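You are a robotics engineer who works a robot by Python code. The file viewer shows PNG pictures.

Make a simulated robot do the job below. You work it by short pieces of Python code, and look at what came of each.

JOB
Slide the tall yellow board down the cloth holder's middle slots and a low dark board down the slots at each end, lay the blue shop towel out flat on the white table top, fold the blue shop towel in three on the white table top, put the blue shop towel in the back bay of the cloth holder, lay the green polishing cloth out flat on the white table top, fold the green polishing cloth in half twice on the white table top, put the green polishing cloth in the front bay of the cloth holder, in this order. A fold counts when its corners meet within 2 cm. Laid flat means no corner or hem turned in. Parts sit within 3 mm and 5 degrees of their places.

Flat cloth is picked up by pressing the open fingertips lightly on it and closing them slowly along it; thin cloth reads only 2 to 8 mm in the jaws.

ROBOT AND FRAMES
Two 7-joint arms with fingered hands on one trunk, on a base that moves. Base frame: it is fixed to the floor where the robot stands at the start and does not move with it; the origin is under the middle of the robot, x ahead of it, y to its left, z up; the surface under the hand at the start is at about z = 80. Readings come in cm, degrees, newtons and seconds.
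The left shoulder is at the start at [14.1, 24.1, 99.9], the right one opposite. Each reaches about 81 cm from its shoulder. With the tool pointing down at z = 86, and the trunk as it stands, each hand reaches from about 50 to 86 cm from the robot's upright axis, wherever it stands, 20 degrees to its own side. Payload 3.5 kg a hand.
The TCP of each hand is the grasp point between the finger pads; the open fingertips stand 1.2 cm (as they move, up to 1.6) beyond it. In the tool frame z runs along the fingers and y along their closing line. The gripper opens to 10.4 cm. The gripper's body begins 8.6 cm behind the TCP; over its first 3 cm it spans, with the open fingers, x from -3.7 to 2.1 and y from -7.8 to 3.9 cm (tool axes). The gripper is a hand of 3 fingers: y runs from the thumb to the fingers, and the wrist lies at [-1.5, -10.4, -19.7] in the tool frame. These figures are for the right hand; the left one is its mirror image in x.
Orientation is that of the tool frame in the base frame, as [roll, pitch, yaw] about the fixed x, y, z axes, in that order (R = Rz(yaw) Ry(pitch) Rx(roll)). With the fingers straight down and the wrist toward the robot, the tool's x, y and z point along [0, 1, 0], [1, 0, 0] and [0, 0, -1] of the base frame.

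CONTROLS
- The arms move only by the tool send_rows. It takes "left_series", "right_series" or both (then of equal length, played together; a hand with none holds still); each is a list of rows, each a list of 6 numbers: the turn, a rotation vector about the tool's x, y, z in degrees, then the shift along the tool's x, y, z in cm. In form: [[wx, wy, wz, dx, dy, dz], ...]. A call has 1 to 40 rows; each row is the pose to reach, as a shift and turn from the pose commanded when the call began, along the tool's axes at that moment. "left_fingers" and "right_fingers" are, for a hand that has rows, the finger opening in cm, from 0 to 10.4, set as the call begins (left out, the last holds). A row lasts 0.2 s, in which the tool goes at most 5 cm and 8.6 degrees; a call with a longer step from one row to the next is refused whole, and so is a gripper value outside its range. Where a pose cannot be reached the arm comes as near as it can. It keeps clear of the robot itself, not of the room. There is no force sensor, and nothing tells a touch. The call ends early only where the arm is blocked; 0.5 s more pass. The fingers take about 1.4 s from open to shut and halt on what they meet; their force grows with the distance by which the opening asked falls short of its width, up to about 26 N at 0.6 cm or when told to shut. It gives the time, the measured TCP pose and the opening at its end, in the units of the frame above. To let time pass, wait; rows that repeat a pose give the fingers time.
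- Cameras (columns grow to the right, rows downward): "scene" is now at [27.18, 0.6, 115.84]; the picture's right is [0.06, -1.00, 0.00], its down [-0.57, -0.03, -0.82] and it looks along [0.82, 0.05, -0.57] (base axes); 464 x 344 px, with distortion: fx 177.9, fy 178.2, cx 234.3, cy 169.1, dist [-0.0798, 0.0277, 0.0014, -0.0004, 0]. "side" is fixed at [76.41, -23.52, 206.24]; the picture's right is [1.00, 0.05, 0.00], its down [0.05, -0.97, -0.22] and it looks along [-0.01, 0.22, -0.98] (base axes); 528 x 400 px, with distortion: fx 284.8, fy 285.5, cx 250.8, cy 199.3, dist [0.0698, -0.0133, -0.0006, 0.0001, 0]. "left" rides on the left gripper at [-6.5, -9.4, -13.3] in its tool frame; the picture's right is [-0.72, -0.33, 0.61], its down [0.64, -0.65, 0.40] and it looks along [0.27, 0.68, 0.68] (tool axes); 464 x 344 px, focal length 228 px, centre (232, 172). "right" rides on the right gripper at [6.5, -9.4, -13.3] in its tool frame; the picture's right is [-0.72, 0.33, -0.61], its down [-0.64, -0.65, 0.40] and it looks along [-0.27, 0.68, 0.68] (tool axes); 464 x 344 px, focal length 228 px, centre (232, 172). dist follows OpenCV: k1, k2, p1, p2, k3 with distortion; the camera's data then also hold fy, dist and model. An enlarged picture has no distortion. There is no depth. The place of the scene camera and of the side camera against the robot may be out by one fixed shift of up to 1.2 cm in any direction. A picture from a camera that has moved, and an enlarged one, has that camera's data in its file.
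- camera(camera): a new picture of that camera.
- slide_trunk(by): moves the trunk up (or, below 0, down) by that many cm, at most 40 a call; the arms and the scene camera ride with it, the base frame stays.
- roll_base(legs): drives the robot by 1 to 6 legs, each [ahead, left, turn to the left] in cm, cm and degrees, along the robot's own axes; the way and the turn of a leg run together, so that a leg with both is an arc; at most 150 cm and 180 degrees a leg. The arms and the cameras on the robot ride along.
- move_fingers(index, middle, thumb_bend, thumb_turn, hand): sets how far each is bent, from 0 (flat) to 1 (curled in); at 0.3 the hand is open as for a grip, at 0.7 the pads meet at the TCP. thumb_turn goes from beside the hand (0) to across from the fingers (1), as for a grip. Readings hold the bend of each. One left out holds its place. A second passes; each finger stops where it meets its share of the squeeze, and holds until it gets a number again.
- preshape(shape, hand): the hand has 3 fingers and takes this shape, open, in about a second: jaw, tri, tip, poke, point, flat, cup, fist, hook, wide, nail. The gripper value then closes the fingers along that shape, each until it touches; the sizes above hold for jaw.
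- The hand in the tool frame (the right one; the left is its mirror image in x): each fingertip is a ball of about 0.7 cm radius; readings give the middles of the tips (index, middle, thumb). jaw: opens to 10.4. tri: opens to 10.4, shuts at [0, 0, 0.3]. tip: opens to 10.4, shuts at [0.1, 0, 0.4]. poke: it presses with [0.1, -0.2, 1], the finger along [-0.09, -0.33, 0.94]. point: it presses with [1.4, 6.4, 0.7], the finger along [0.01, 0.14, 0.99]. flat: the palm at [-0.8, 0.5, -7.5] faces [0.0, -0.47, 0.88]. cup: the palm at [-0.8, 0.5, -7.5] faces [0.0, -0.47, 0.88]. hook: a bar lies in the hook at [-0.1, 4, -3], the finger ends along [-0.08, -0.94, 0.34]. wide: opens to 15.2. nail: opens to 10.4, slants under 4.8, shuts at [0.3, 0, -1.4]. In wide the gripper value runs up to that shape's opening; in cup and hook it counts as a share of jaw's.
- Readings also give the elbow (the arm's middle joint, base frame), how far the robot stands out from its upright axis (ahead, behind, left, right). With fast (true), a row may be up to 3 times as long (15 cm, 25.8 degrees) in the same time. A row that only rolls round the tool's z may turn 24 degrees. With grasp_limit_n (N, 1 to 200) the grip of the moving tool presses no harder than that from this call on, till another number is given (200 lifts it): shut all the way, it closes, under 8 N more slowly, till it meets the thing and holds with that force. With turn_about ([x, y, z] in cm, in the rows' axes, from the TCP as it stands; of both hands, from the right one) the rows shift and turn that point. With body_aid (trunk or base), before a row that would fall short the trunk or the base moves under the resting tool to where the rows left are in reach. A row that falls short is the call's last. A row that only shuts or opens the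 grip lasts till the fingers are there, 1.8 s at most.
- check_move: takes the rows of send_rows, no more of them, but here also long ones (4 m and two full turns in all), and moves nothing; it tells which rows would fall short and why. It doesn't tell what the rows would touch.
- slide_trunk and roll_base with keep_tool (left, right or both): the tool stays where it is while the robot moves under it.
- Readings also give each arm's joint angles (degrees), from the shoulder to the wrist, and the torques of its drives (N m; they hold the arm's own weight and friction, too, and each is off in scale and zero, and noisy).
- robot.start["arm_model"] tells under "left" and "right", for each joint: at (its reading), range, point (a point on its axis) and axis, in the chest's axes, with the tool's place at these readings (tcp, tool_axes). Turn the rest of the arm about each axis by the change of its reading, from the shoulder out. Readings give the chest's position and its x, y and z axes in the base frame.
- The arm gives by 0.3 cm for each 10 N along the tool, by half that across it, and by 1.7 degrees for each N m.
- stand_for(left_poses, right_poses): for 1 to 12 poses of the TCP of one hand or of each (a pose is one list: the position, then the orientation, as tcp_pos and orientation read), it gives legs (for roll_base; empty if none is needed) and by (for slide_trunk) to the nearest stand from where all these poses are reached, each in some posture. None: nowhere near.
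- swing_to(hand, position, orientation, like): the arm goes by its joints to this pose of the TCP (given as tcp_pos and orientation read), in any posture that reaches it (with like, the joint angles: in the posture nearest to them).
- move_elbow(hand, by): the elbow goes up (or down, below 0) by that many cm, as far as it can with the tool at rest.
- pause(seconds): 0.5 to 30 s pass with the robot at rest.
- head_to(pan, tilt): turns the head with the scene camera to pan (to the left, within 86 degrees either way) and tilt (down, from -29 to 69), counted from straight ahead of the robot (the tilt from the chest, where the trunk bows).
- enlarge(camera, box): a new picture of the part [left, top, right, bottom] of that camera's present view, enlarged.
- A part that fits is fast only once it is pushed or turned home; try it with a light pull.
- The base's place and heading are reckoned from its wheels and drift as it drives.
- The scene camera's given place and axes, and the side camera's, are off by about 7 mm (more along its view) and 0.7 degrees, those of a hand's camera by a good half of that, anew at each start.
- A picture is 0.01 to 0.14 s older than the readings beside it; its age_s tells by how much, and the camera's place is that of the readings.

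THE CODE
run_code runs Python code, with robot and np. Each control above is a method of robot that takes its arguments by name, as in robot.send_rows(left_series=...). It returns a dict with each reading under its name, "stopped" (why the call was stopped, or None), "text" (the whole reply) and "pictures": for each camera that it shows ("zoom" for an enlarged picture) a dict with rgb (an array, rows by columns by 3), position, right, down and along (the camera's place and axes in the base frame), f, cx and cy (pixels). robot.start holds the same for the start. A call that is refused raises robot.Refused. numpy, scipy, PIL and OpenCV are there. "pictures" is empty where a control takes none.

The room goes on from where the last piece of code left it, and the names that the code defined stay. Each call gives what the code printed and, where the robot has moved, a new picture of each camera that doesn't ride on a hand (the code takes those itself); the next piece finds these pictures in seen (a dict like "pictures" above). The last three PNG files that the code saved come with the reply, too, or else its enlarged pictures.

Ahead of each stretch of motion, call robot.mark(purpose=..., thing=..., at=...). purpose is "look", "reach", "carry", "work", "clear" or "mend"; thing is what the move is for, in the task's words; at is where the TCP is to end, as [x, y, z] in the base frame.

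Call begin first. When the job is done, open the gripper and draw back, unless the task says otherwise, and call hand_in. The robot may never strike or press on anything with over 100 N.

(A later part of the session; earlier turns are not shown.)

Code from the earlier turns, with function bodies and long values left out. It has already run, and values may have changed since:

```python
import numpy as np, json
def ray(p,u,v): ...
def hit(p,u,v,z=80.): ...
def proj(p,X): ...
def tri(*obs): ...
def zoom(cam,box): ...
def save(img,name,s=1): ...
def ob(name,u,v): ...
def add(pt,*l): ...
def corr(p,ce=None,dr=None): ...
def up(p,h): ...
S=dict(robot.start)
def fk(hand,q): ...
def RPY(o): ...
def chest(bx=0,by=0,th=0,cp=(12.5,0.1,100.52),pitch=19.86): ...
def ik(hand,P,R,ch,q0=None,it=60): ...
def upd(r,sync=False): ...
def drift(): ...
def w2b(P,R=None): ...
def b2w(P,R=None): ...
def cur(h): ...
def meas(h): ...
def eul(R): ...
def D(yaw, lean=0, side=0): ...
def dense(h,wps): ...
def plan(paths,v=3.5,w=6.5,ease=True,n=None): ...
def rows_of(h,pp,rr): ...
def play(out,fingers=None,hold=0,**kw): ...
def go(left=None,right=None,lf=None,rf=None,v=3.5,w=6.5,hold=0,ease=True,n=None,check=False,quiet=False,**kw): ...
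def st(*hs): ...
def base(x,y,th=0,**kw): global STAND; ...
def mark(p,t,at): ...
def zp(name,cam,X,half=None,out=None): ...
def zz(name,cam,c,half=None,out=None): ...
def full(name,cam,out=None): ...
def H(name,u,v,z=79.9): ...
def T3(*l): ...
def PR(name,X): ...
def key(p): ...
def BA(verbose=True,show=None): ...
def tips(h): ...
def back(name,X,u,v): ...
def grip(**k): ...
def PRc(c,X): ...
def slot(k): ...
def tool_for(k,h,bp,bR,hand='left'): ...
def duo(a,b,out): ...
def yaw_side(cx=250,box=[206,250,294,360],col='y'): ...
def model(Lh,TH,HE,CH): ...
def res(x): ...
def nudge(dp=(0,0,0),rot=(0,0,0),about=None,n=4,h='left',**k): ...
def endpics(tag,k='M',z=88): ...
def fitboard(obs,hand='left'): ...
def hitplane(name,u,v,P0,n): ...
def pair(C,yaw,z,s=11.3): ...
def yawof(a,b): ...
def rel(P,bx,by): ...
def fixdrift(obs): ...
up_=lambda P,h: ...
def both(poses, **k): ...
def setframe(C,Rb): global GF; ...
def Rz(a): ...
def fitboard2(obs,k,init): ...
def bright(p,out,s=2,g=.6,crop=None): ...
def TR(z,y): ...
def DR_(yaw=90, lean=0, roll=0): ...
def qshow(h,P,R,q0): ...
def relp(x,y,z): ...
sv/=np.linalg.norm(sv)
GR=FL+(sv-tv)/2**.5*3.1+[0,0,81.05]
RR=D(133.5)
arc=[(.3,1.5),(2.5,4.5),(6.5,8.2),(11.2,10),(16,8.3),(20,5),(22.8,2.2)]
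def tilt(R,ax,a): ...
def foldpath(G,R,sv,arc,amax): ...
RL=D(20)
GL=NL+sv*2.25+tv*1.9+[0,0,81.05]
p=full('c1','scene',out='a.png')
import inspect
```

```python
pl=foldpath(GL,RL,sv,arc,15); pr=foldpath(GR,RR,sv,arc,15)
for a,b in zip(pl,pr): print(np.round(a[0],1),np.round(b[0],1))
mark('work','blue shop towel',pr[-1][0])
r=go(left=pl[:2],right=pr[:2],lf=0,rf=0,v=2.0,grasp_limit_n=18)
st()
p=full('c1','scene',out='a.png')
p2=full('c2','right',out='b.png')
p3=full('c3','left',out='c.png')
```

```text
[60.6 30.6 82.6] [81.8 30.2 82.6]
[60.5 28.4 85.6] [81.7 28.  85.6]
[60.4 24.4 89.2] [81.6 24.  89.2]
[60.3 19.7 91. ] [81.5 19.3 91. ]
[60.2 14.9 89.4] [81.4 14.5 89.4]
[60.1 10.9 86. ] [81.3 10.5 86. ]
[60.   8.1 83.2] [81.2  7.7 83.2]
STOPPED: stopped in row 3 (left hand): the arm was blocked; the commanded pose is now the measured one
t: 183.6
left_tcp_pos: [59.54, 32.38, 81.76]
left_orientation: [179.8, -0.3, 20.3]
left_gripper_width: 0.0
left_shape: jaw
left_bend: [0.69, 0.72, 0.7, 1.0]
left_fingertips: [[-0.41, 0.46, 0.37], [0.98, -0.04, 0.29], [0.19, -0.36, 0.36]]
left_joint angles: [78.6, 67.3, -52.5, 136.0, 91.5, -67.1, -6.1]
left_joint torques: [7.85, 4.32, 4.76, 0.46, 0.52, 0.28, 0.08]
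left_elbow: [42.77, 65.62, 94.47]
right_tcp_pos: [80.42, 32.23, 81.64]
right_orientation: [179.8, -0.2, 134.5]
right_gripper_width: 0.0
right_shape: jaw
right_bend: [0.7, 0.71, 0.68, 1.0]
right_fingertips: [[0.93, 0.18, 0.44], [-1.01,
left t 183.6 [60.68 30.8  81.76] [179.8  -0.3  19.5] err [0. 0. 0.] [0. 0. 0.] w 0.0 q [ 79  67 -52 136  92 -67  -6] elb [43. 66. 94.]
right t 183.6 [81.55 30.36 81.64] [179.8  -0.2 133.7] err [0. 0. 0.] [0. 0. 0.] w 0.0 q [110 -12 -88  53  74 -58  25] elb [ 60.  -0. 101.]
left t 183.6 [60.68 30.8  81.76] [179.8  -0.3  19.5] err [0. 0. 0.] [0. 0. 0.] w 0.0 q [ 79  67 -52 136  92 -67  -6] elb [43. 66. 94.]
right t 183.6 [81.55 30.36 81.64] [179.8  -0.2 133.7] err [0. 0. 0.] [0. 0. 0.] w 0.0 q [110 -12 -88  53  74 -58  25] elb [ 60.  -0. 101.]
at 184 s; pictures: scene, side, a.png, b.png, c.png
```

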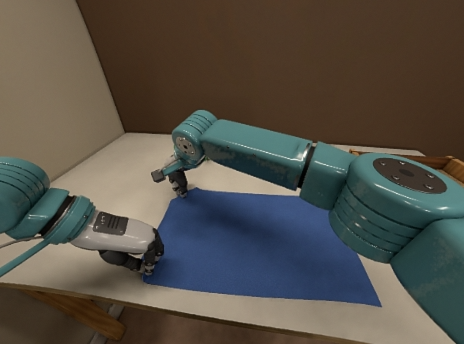

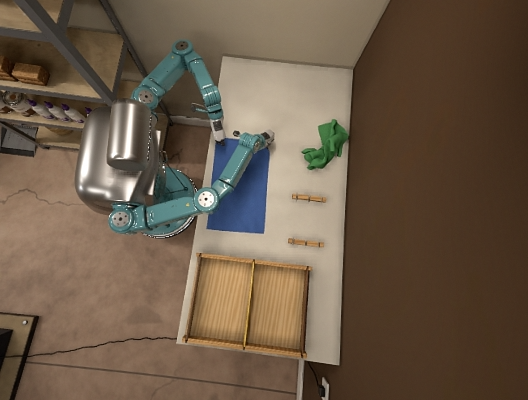

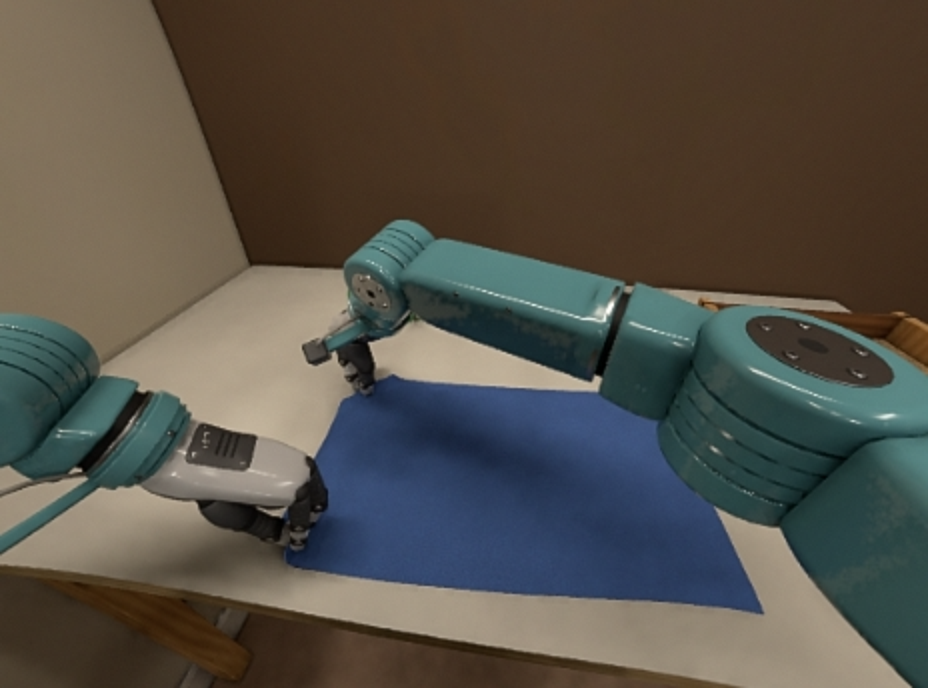

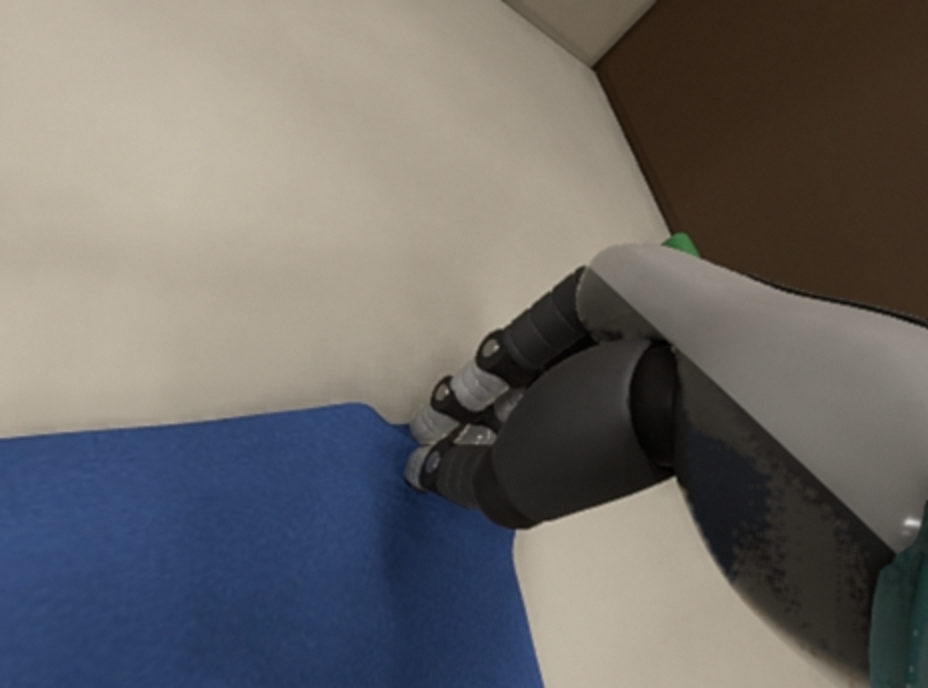

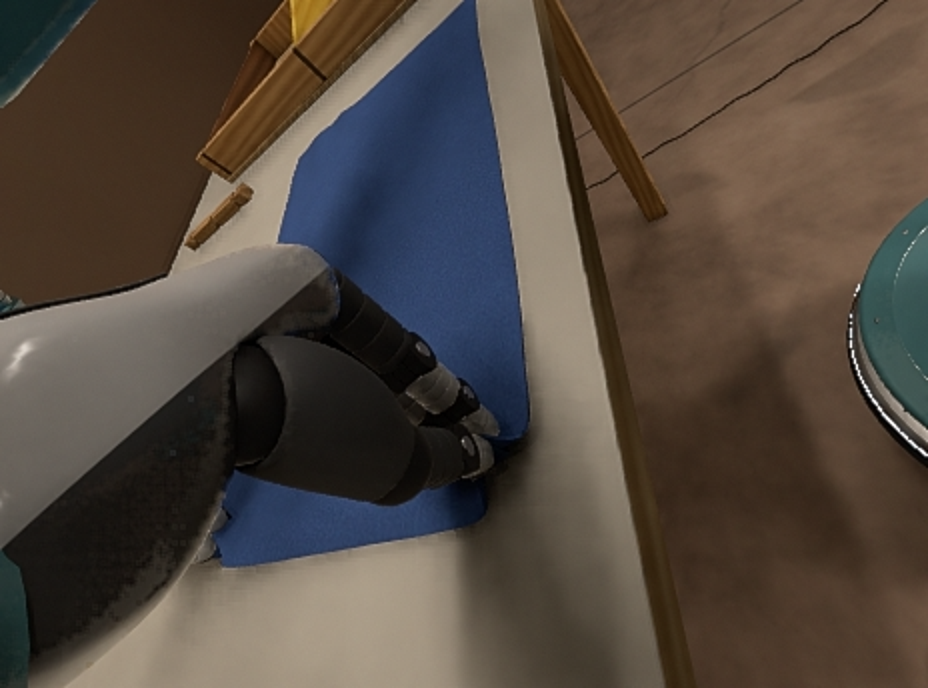

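```python
print(S['text'])
a=zp('z1','side',np.array([45,58,95]),half=60,out='a.png')
r=go(left=pl[:2],right=pr[:2],v=2.0,check=True)
print(r['text'])
for j in robot.start['arm_model']['left']['joints'] if 'joints' in robot.start['arm_model']['left'] else []: print(j)
print(robot.start['arm_model']['left'])
```

```text
t: 183.6
left_tcp_pos: [59.54, 32.38, 81.76]
left_orientation: [179.8, -0.3, 20.3]
left_gripper_width: 0.0
left_shape: jaw
left_bend: [0.69, 0.72, 0.7, 1.0]
left_fingertips: [[-0.41, 0.46, 0.37], [0.98, -0.04, 0.29], [0.19, -0.36, 0.36]]
left_joint angles: [78.6, 67.3, -52.5, 136.0, 91.5, -67.1, -6.1]
left_joint torques: [7.85, 4.32, 4.76, 0.46, 0.52, 0.28, 0.08]
left_elbow: [42.77, 65.62, 94.47]
right_tcp_pos: [80.42, 32.23, 81.64]
right_orientation: [179.8, -0.2, 134.5]
right_gripper_width: 0.0
right_shape: jaw
right_bend: [0.7, 0.71, 0.68, 1.0]
right_fingertips: [[0.93, 0.18, 0.44], [-1.01, 0.29, 0.4], [0.14, -1.15, 0.41]]
right_joint angles: [109.9, -11.7, -87.7, 52.8, 74.3, -57.5, 24.9]
right_joint torques: [14.12, 1.35, 4.95, 0.22, -0.56, 0.7, 0.09]
right_elbow: [59.69, -0.0, 100.83]
left joints allow a turn about the tool's z of: [80.0, -20.0]
right joints allow a turn about the tool's z of: [40.0, -30.0]
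trunk travel left (down, up): [-10.3, 65.1]
robot x, y, heading: [16.82, 14.24, 0.8]
stands out: [68.5, 24.0, 58.0, 30.3]
chest position: [28.81, 14.45, 101.02]
chest axes: [[0.942, 0.0119, -0.3353], [-0.0126, 0.9999, 0.0001], [0.3353, 0.0041, 0.9421]]
head pan, tilt: [3.3, 35.0]
stopped in row 3 (left hand): the arm was blocked; the commanded pose is now the measured one
check 3 every row is in reach
left fingertips at the last pose, as now bent (base frame): [[59.1, 29.2, 85.0], [60.3, 30.2, 85.2], [59.4, 30.3, 85.2]]
right fingertips at the last pose, as now bent (base frame): [[80.2, 30.7, 85.3], [81.6, 29.4, 85.2], [79.7, 29.2, 85.2]]
every row is in reach
left fingertips at the last pose, as now bent (base frame): [[59.1, 29.2, 85.0], [60.3, 30.2, 85.2], [59.4, 30.3, 85.2]]
right fingertips at the last pose, as now bent (base frame): [[80.2, 30.7, 85.3], [81.6, 29.4, 85.2], [79.7, 29.2, 85.2]]
{'at': [137.92, 29.31, -60.02, 88.92, 80.88, -115.17, 55.51], 'range': [[-66.0, 170.0], [-23.0, 147.0], [-147.0, 147.0], [2.0, 144.0], [-164.0, 164.0], [-115.0, 115.0], [-172.0, 172.0]], 'point': [[2.0, 17.35, 0.0], [2.0, 24.05, 0.0], [7.29, 28.48, 5.86], [19.38, 36.64, 21.39], [20.39, 31.45, 29.1], [18.95, 17.32, 41.63], [23.56, 17.32, 38.62]], 'axis': [[0.0, -1.0, 0.0], [-0.7422, 0.0, 0.6702], [-0.5844, -0.4895, -0.6472], [0.8068, -0.4358, -0.399], [0.0757, 0.746, -0.6617], [-0.4506, -0.5663, -0.6901], [-0.8373, -0.0001, 0.5468]], 'slides': [False, False, False, False, False, False, False], 'tcp': [35.48, 15.82, 26.62], 'tool_axes': [[-0.0001, 1.0, 0.0], [0.9406, 0.0001, 0.3396], [0.3396, 0.0001, -0.9406]]}
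at 184 s; pictures: scene, side, a.png
```

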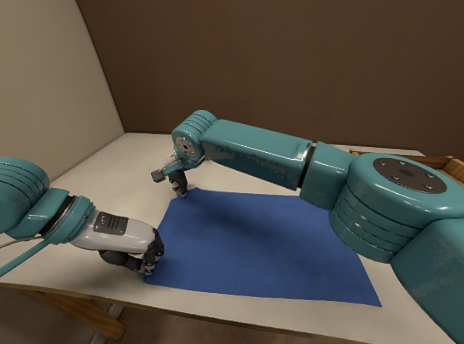

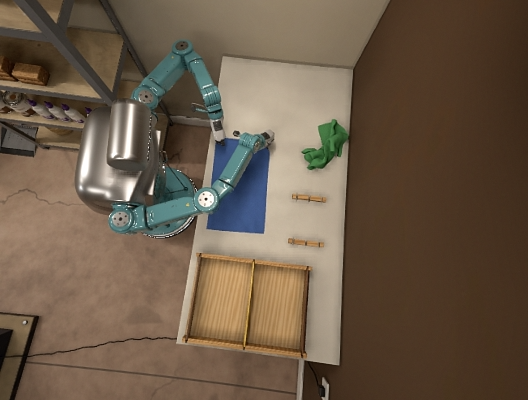

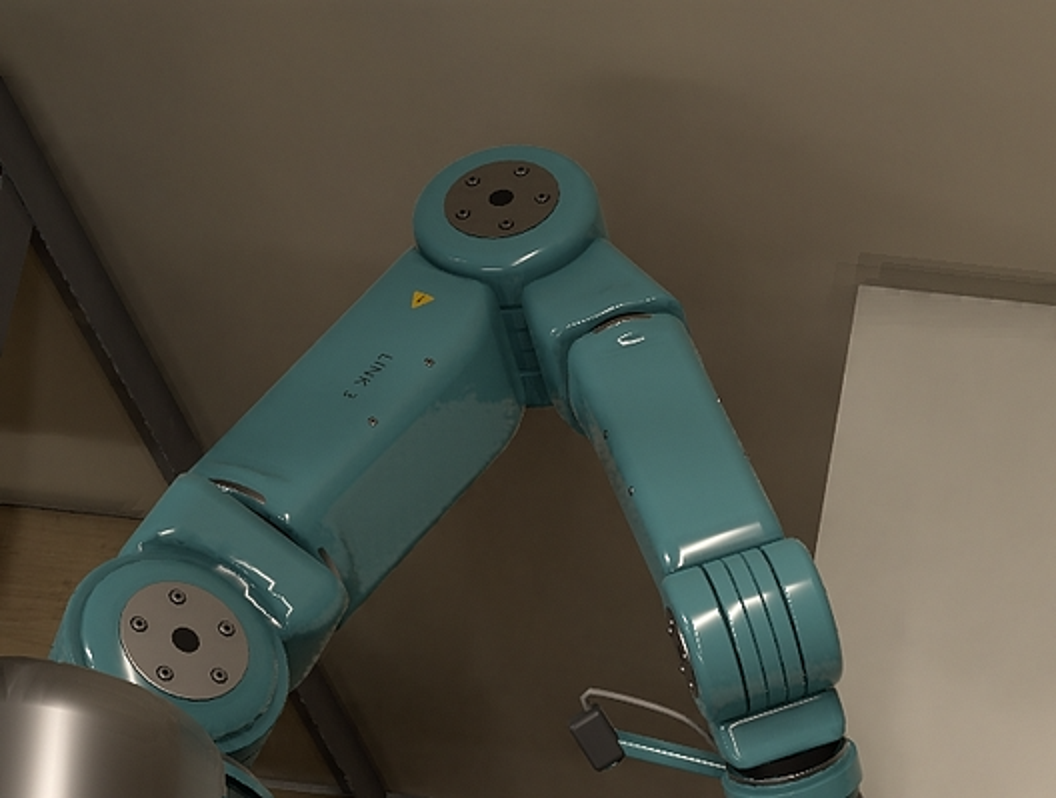

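```python
mark('work','blue shop towel',pr[-1][0])
r=go(left=pl[:1],right=pr[:1],v=0.5)
print(r['stopped'],S['left_joint torques'],S['right_joint torques'])
if not r['stopped']:
    r=go(left=pl[1:2],right=pr[1:2],v=1.0)
    print(r['stopped'],S['left_joint torques'],S['right_joint torques'])
p=full('c1','scene',out='a.png')
p2=full('c2','right',out='b.png')
p3=full('c3','left',out='c.png')
```

```text
left t 184.7 [60.68 30.55 82.54] [179.9  -0.2  20.1] err [ 0.1  -0.01 -0.01] [-0.22 -0.22  0.1 ] w 0.0 q [ 80  67 -52 136  92 -68  -4] elb [43. 66. 95.]
right t 184.7 [81.81 30.45 82.5 ] [-180.    -0.2  133.6] err [ 0.01  0.29 -0.05] [-0.05  0.14  0.1 ] w 0.0 q [110 -12 -87  52  75 -58  24] elb [ 60.  -0. 101.]
None [7.75, 4.06, 4.3, 1.37, 1.04, 0.08, 0.18] [14.39, 1.58, 4.5, -1.5, -0.98, 0.86, -0.07]
left t 186.1 [60.53 28.42 85.48] [-178.6   -0.7   20.2] err [ 0.01  0.07 -0.07] [-0.09 -0.14  0.21] w 0.0 q [ 87  59 -52 136  92 -76   3] elb [47. 63. 95.]
right t 186.1 [81.62 28.03 85.53] [179.5  -1.3 133.7] err [-0.12  0.06 -0.02] [-0.36  0.57  0.21] w 0.0 q [113  -6 -84  59  76 -61  25] elb [ 61.  -3. 102.]
None [8.88, 2.32, 4.22, 1.34, 1.08, 0.29, 0.17] [14.43, 2.13, 5.29, -1.18, -1.05, 0.78, -0.02]
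at 186 s; pictures: scene, side, a.png, b.png, c.png
```

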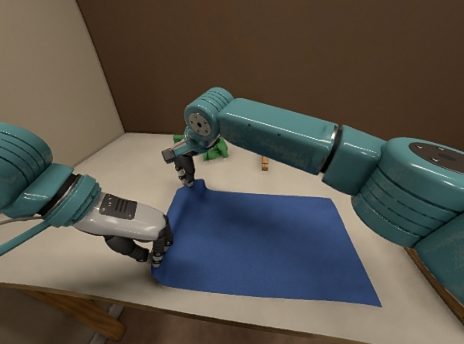

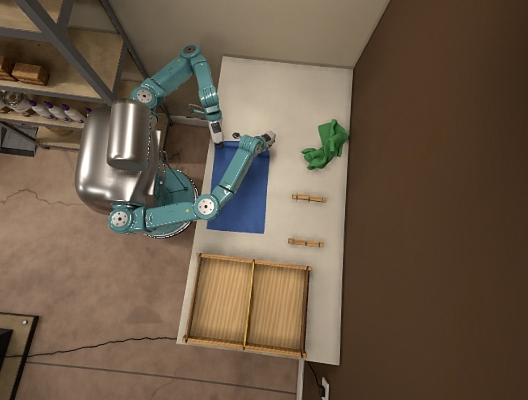

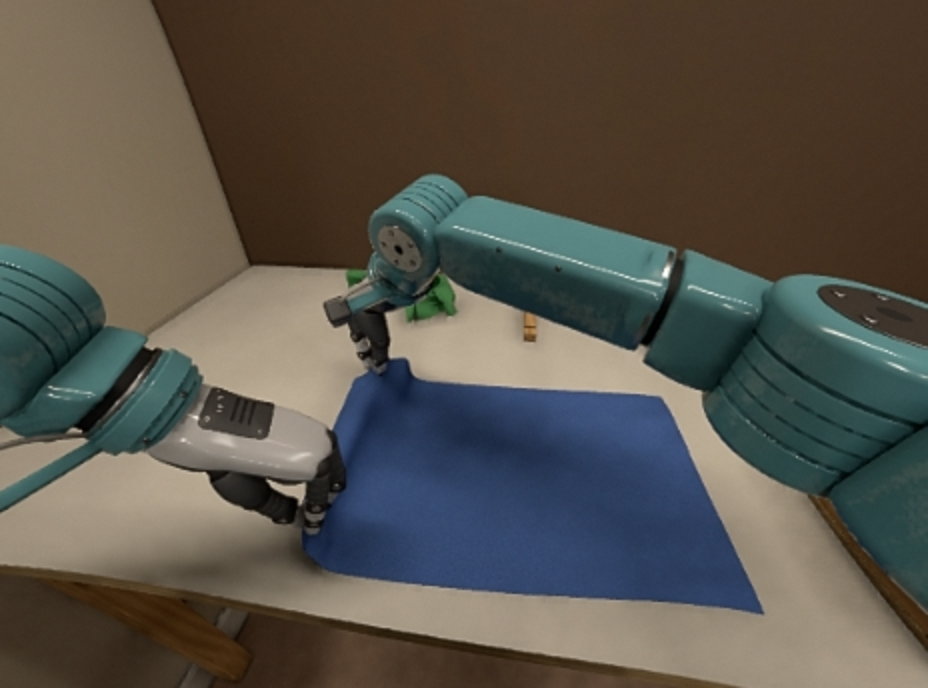

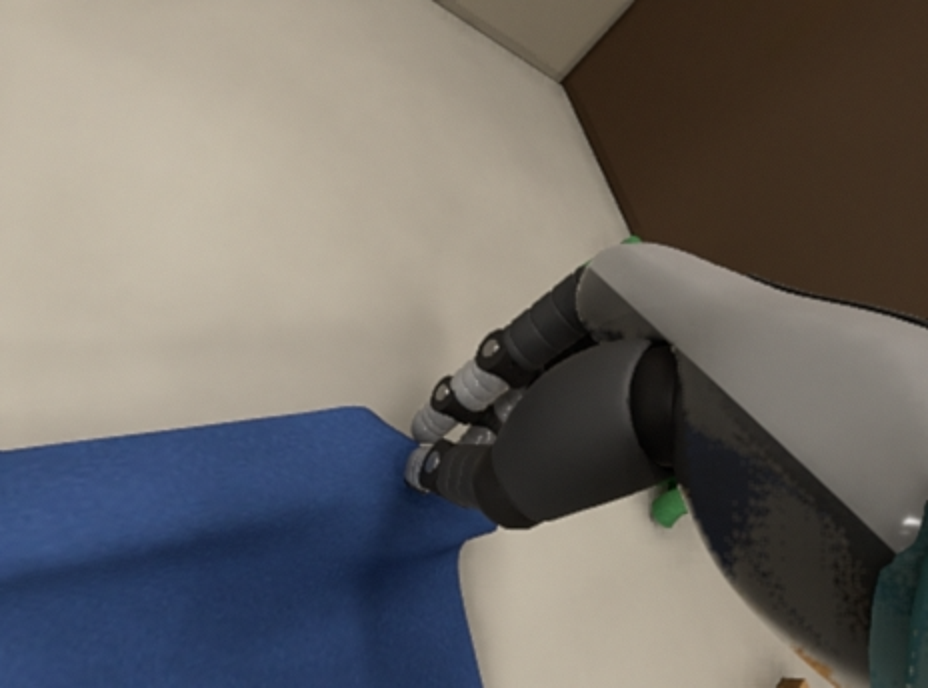

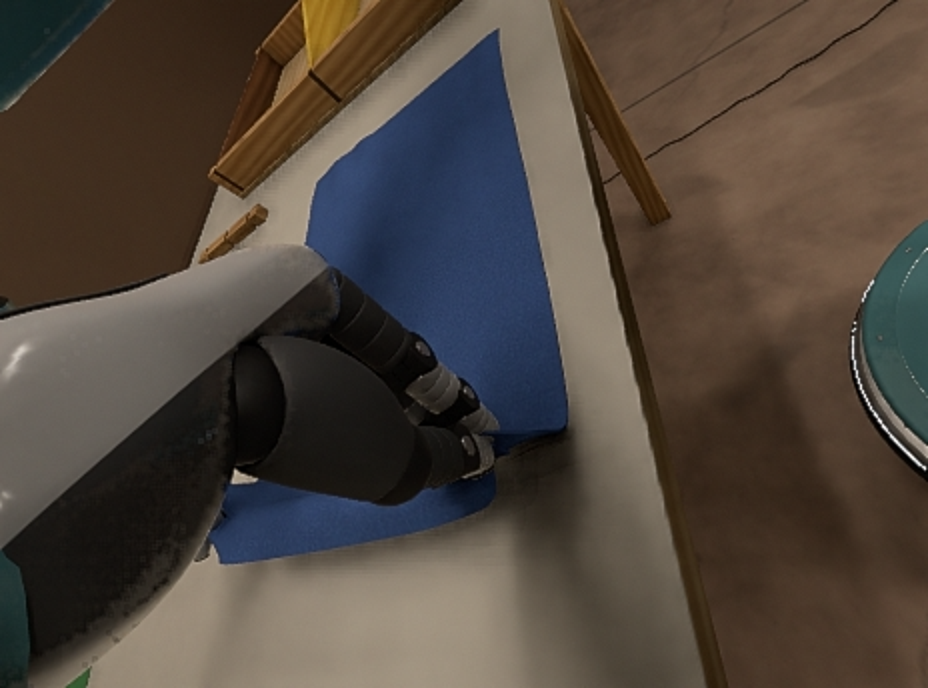

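```python
mark('work','blue shop towel',pr[-1][0])
r=go(left=pl[2:6],right=pr[2:6],v=1.4)
print(r['stopped'])
p=full('c1','scene',out='a.png')
p2=full('c2','right',out='b.png')
p3=full('c3','left',out='c.png')
```

```text
left t 190.2 [60.06 10.84 86.  ] [-167.8   -4.9   19.7] err [-0.02 -0.02 -0.05] [-0.03 -0.14  0.21] w 0.0 q [106  15 -71 119  78 -89  30] elb [60. 44. 99.]
right t 190.2 [81.31 10.6  86.15] [170.9  -9.6 134. ] err [0.02 0.13 0.1 ] [ 0.05  0.43 -0.21] w 0.0 q [106  32 -78  93  80 -54  22] elb [ 58. -23.  99.]
None
at 190 s; pictures: scene, side, a.png, b.png, c.png
```

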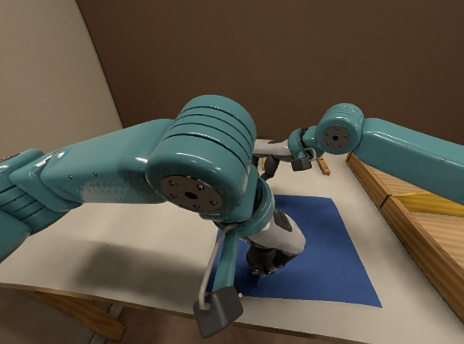

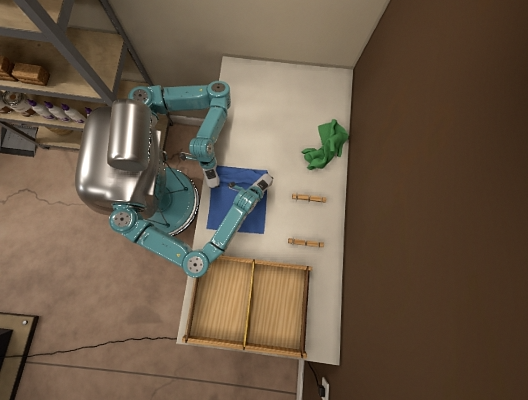

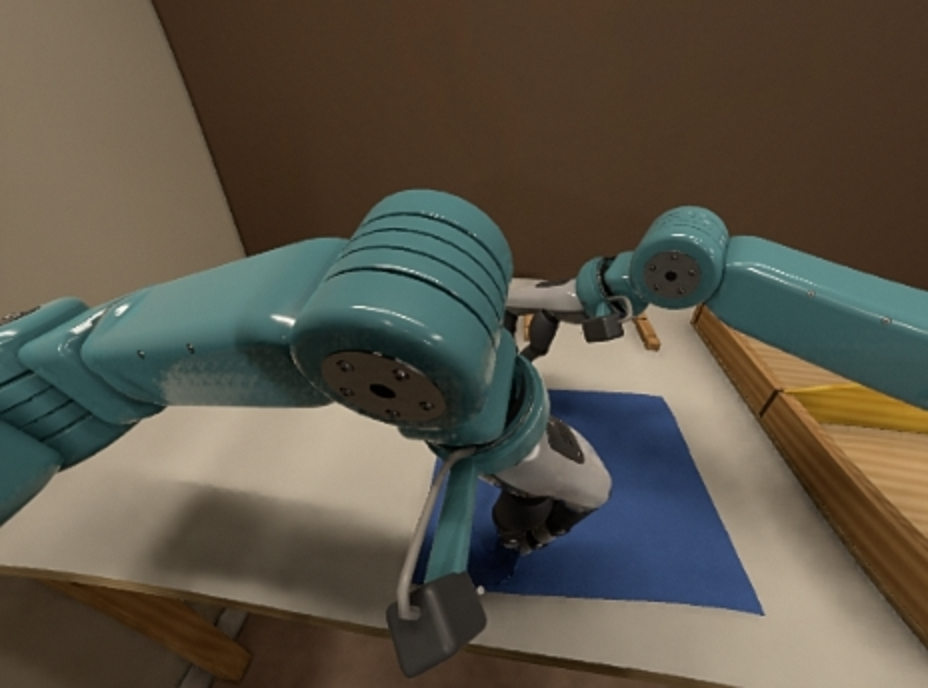

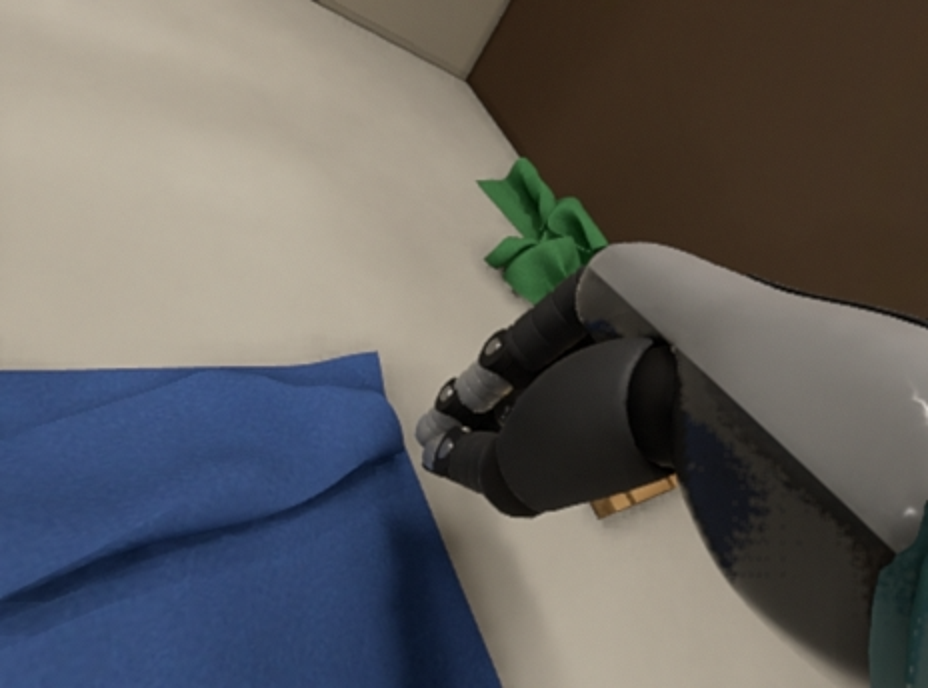

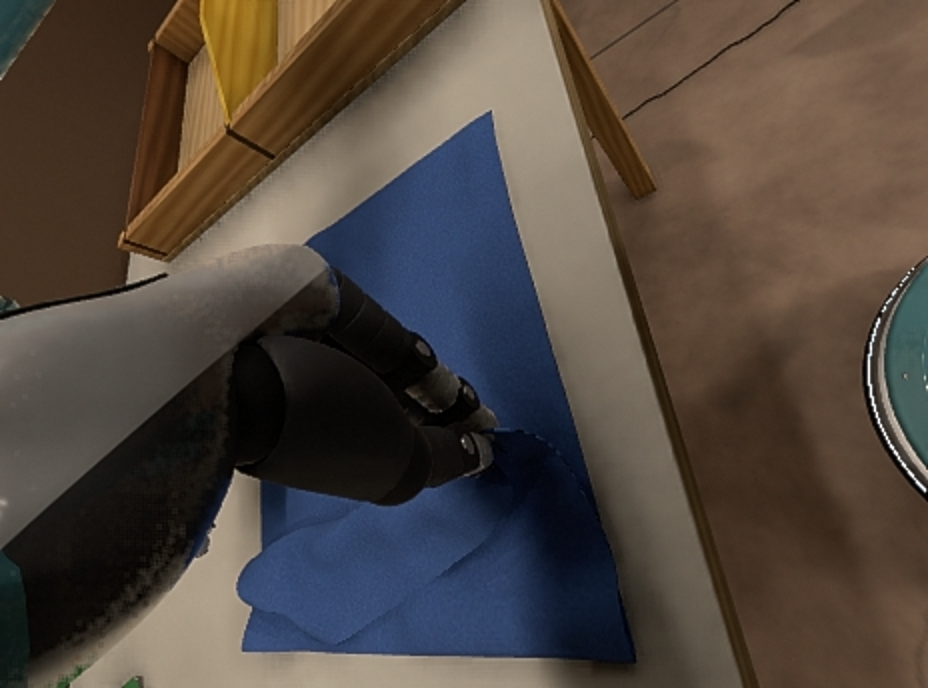

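```python
a=zp('z1','side',np.array([72,14,81]),half=36,out='a.png'); bright(a,'a.png')
b=zp('z2','right',np.array([78,16,81]),half=90,out='b.png'); bright(b,'b.png')
c=zp('z3','left',np.array([70,15,81]),half=110,out='c.png'); bright(c,'c.png')
```

```text
at 190 s; pictures: a.png, b.png, c.png
```

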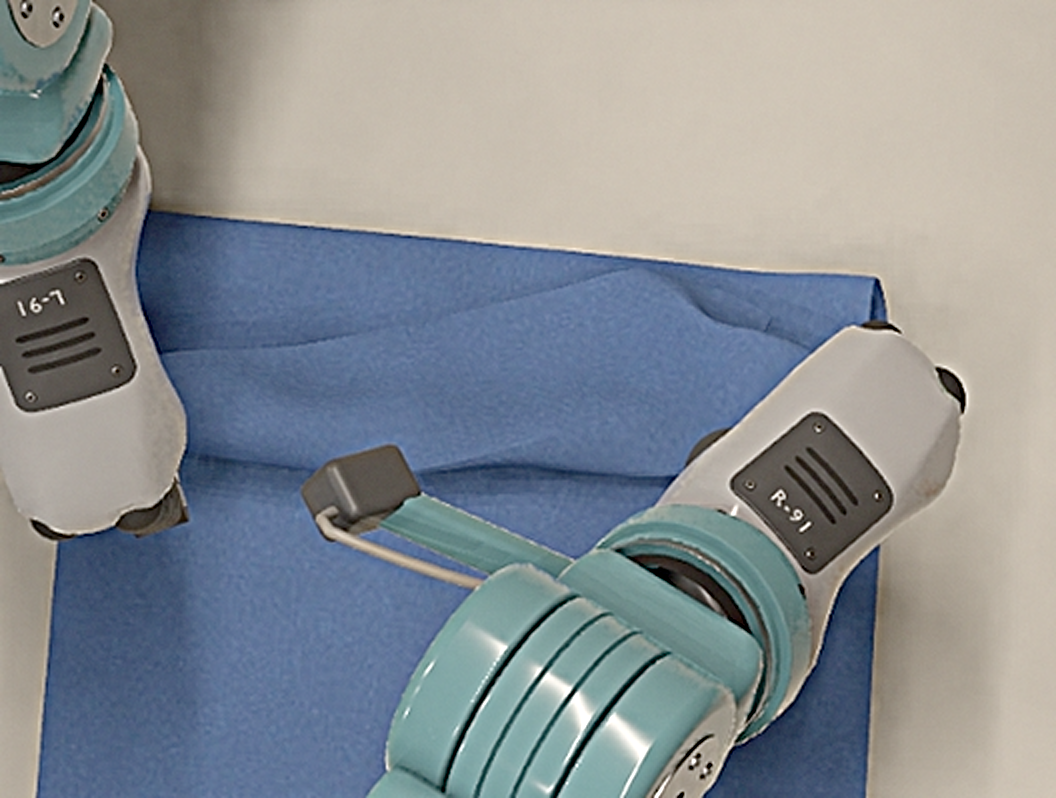

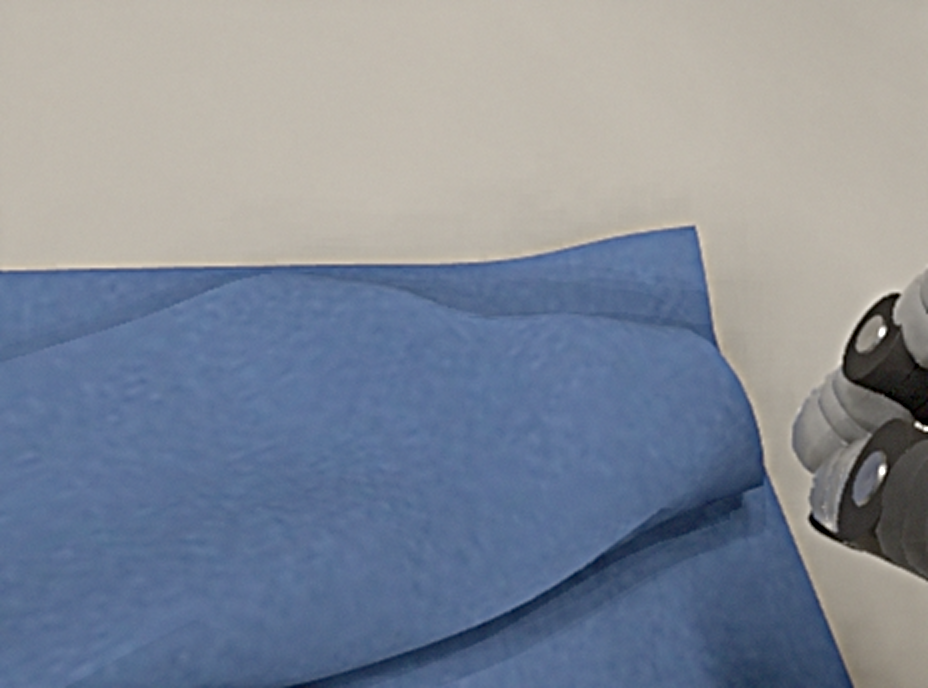

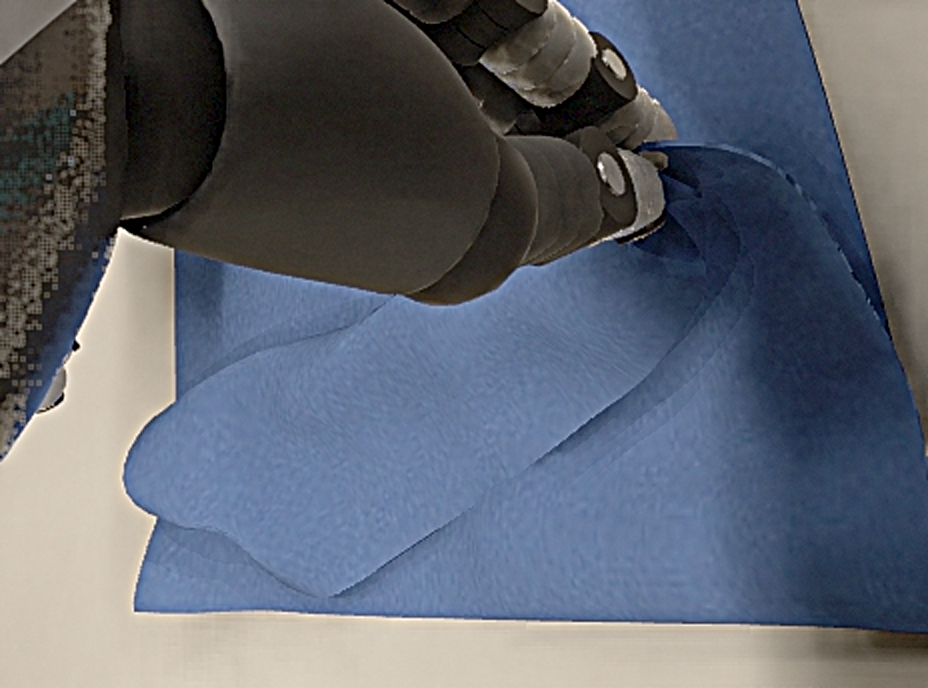

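```python
print('corner',T3(('z1',640,268),('z2',275,275),('z3',328,597)))
print('corner23',T3(('z2',275,275),('z3',328,597)))
print('crease far',T3(('z1',878,277),('z2',695,227),('z3',135,610)))
print('crease near',H('c3',635,662,80.6))
for uv in [(160,352),(340,340),(480,305),(640,268),(715,320),(805,352),(185,455),(420,472),(560,440),(670,478),(150,212),(500,243)]: print(uv,H('z1',*uv,81).round(1))
for uv in [(125,470),(160,520),(220,535),(328,597),(535,465),(640,385),(700,320),(390,298),(250,355),(170,405)]: print(uv,H('z3',*uv,81).round(1))
for uv in [(700,335),(760,485),(480,318),(660,510)]: print(uv,H('z2',*uv,81).round(1))
print(H('c3',492,111,80.2),H('c1',763,615,80.2),H('c1',662,398,80.2))
```

```text
corner (array([75.52, 18.16, 81.  ]), [0.056731729989507304, 0.3992408429030118, 0.3465951244290272])
corner23 (array([75.46, 18.11, 81.05]), [0.37175344509371944, 0.37175344509372354])
crease far (array([82.99, 17.86, 82.16]), [0.034011788626427536, 0.37922050732385854, 0.35016296654988244])
crease near [58.68 19.88 80.6 ]
(160, 352) [60.7 14.7 81. ]
(340, 340) [66.3 15.4 81. ]
(480, 305) [70.6 16.7 81. ]
(640, 268) [75.5 18.2 81. ]
(715, 320) [78.  16.6 81. ]
(805, 352) [80.8 15.7 81. ]
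(185, 455) [61.7 11.4 81. ]
(420, 472) [69.  11.2 81. ]
(560, 440) [73.3 12.5 81. ]
(670, 478) [76.8 11.4 81. ]
(150, 212) [60.  19.3 81. ]
(500, 243) [71.1 18.8 81. ]
(125, 470) [86.2 14.2 81. ]
(160, 520) [84.1 15.9 81. ]
(220, 535) [80.8 16.6 81. ]
(328, 597) [75.9 18.4 81. ]
(535, 465) [67.9 16.1 81. ]
(640, 385) [64.4 14.8 81. ]
(700, 320) [62.5 13.7 81. ]
(390, 298) [72.3 11.3 81. ]
(250, 355) [78.9 11.7 81. ]
(170, 405) [83.4 12.6 81. ]
(700, 335) [82.6 15.6 81. ]
(760, 485) [82.5 12.3 81. ]
(480, 318) [78.4 16.5 81. ]
(660, 510) [80.4 12.3 81. ]
[57.82 -9.55 80.2 ] [57.26 -9.52 80.2 ] [ 82.42 -10.57  80.2 ]
at 190 s; pictures: none, as the robot has not moved
```

```python
def dens(pts,n=30):
    pts=np.array(pts,float);o=[]
    for a,b in zip(pts[:-1],pts[1:]):
        for t in np.linspace(0,1,n,endpoint=False): o.append(a+(b-a)*t)
    return np.array(o+[pts[-1]])
def match(n1,uv,n2,curve,zs=np.arange(80,88,0.05)):
    C=dens(curve);best=None
    for z in zs:
        X=H(n1,uv[0],uv[1],z); q=np.array(PR(n2,X))[:2]; d=np.linalg.norm(C-q,axis=1).min()
        if best is None or d<best[0]: best=(d,X)
    return np.round(best[1],2),round(best[0],1)
Lc=[(700,320),(640,385),(535,465),(328,597),(270,568),(220,535),(190,527),(160,520),(135,500),(125,470),(135,440),(170,405),(250,355),(330,335),(390,298)]
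for uv in [(100,335),(275,275),(400,290),(480,318),(600,315),(700,335),(740,385),(762,470),(660,510),(560,585)]: print(uv,match('z2',uv,'z3',Lc))
print()
for uv in [(160,352),(250,348),(340,340),(480,305),(640,268),(680,293),(715,320),(770,335),(805,352)]: print(uv,match('z1',uv,'z3',Lc))
b=zp('z4','right',np.array([81,14.5,81.5]),half=42,out='a.png'); bright(b,'a.png')
c=zp('z5','left',np.array([80,15,81.5]),half=38,out='b.png'); bright(c,'b.png')
c=zp('z6','scene',np.array([60,12,83]),half=38,out='c.png'); bright(c,'c.png')
```

```text
(100, 335) (array([71.73, 12.97, 87.4 ]), np.float64(0.8))
(275, 275) (array([73.3 , 13.45, 87.5 ]), np.float64(0.1))
(400, 290) (array([74.76, 13.55, 86.85]), np.float64(0.6))
(480, 318) (array([75.92, 13.47, 86.15]), np.float64(0.7))
(600, 315) (array([78.05, 13.82, 85.3 ]), np.float64(0.1))
(700, 335) (array([80.42, 13.96, 84.05]), np.float64(0.4))
(740, 385) (array([81.43, 13.37, 83.15]), np.float64(0.5))
(762, 470) (array([82.57, 12.48, 81.2 ]), np.float64(0.4))
(660, 510) (array([80.16, 12.12, 81.4 ]), np.float64(0.1))
(560, 585) (array([78.59, 11.65, 80.3 ]), np.float64(0.9))

(160, 352) (array([61.01, 13.89, 83.65]), np.float64(1.0))
(250, 348) (array([63.57, 14.68, 81.95]), np.float64(1.3))
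(340, 340) (array([66.25, 15.44, 80.8 ]), np.float64(1.1))
(480, 305) (array([70.57, 16.82, 80.75]), np.float64(0.6))
(640, 268) (array([75.56, 17.82, 82.15]), np.float64(0.6))
(680, 293) (array([76.85, 16.82, 82.9 ]), np.float64(0.5))
(715, 320) (array([77.95, 15.35, 84.9 ]), np.float64(0.6))
(770, 335) (array([79.66, 15.2 , 84.15]), np.float64(0.3))
(805, 352) (array([80.76, 14.82, 83.8 ]), np.float64(0.6))
at 190 s; pictures: a.png, b.png, c.png
```

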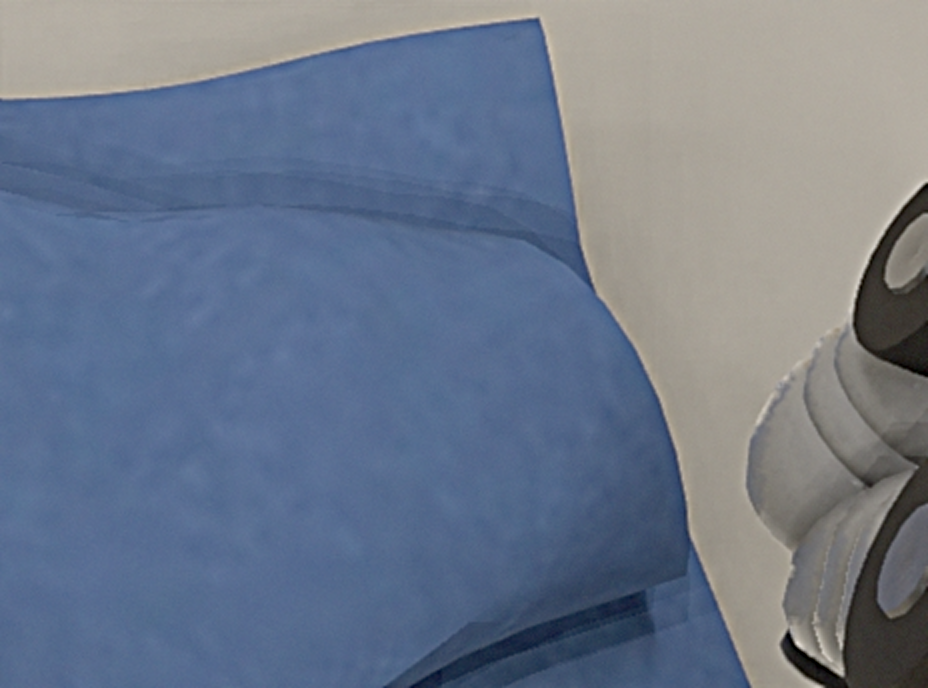

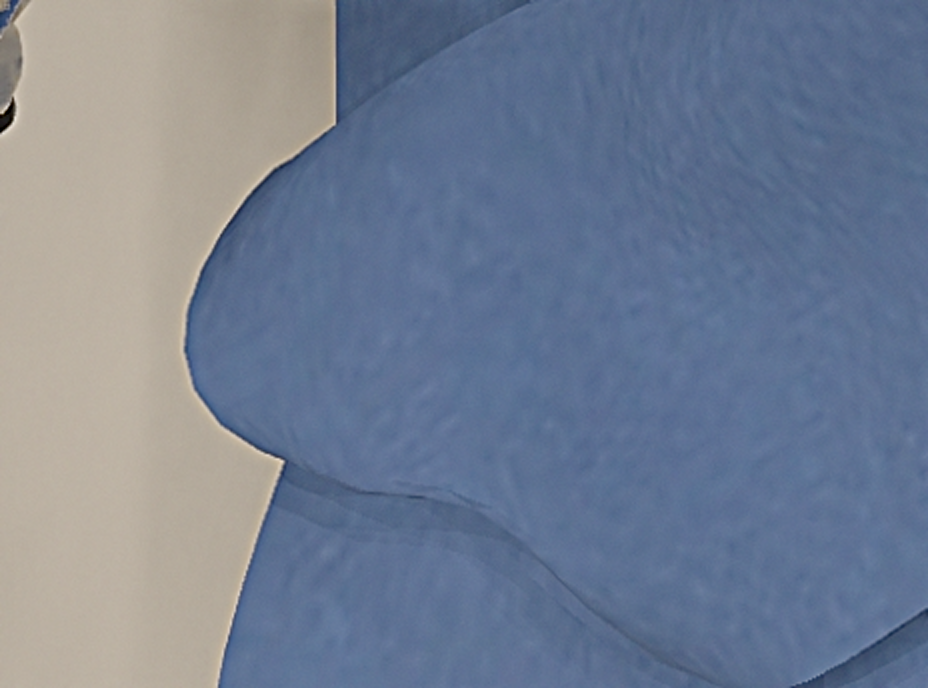

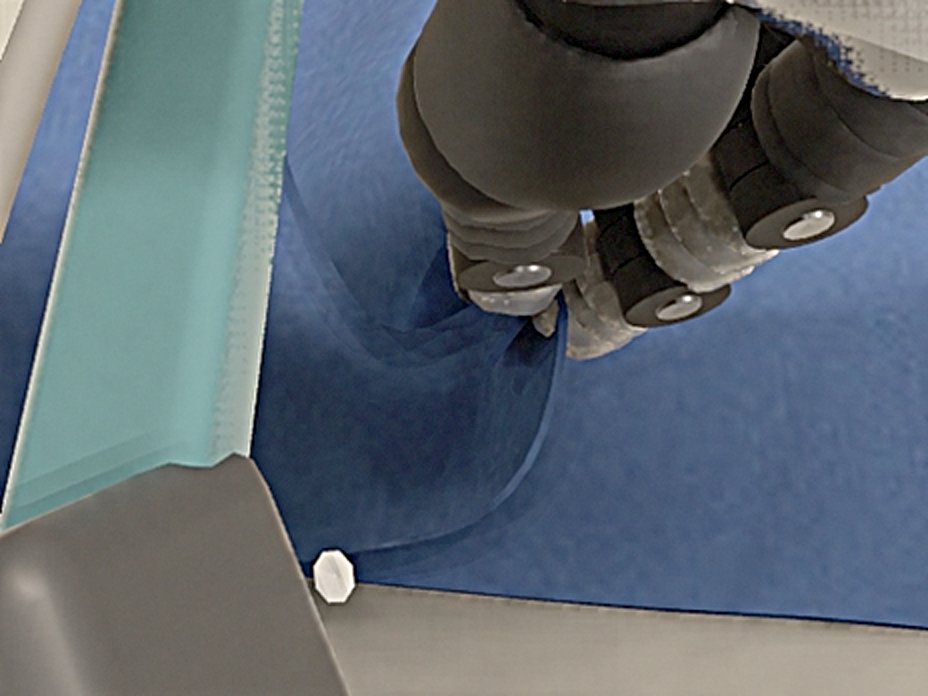

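```python
Rr=cur('right')[1]
path=[(np.array([80.6,15,85.8]),Rr),(np.array([80.4,17.8,84.9]),Rr),(np.array([80.4,17.6,83.6]),Rr),(np.array([80.4,15,83.1]),Rr),(np.array([80.5,12,82.5]),Rr)]
r=go(right=path,v=1.2,check=True)
if 'every row' in r['text']:
    mark('mend','blue shop towel',path[-1][0])
    r=go(right=path,v=1.2)
    b=zp('z2','right',np.array([79,12,81]),half=90,out='a.png'); bright(b,'a.png')
    c=zp('z3','left',np.array([76,13,81]),half=70,out='b.png'); bright(c,'b.png')
    a=zp('z1','side',np.array([72,12,81]),half=36,out='c.png'); bright(a,'c.png')
```

```text
check 15 every row is in reach
right fingertips at the last pose, as now bent (base frame): [[79.2, 14.6, 82.5], [80.3, 13.1, 82.2], [79.3, 13.7, 82.4]]
right t 193.5 [80.58 11.93 82.47] [170.9  -9.6 134. ] err [ 0.08 -0.07 -0.03] [ 0.05  0.43 -0.21] w 0.0 q [102  31 -81  94  75 -50  26] elb [ 58. -22.  98.]
at 194 s; pictures: scene, side, a.png, b.png, c.png
```

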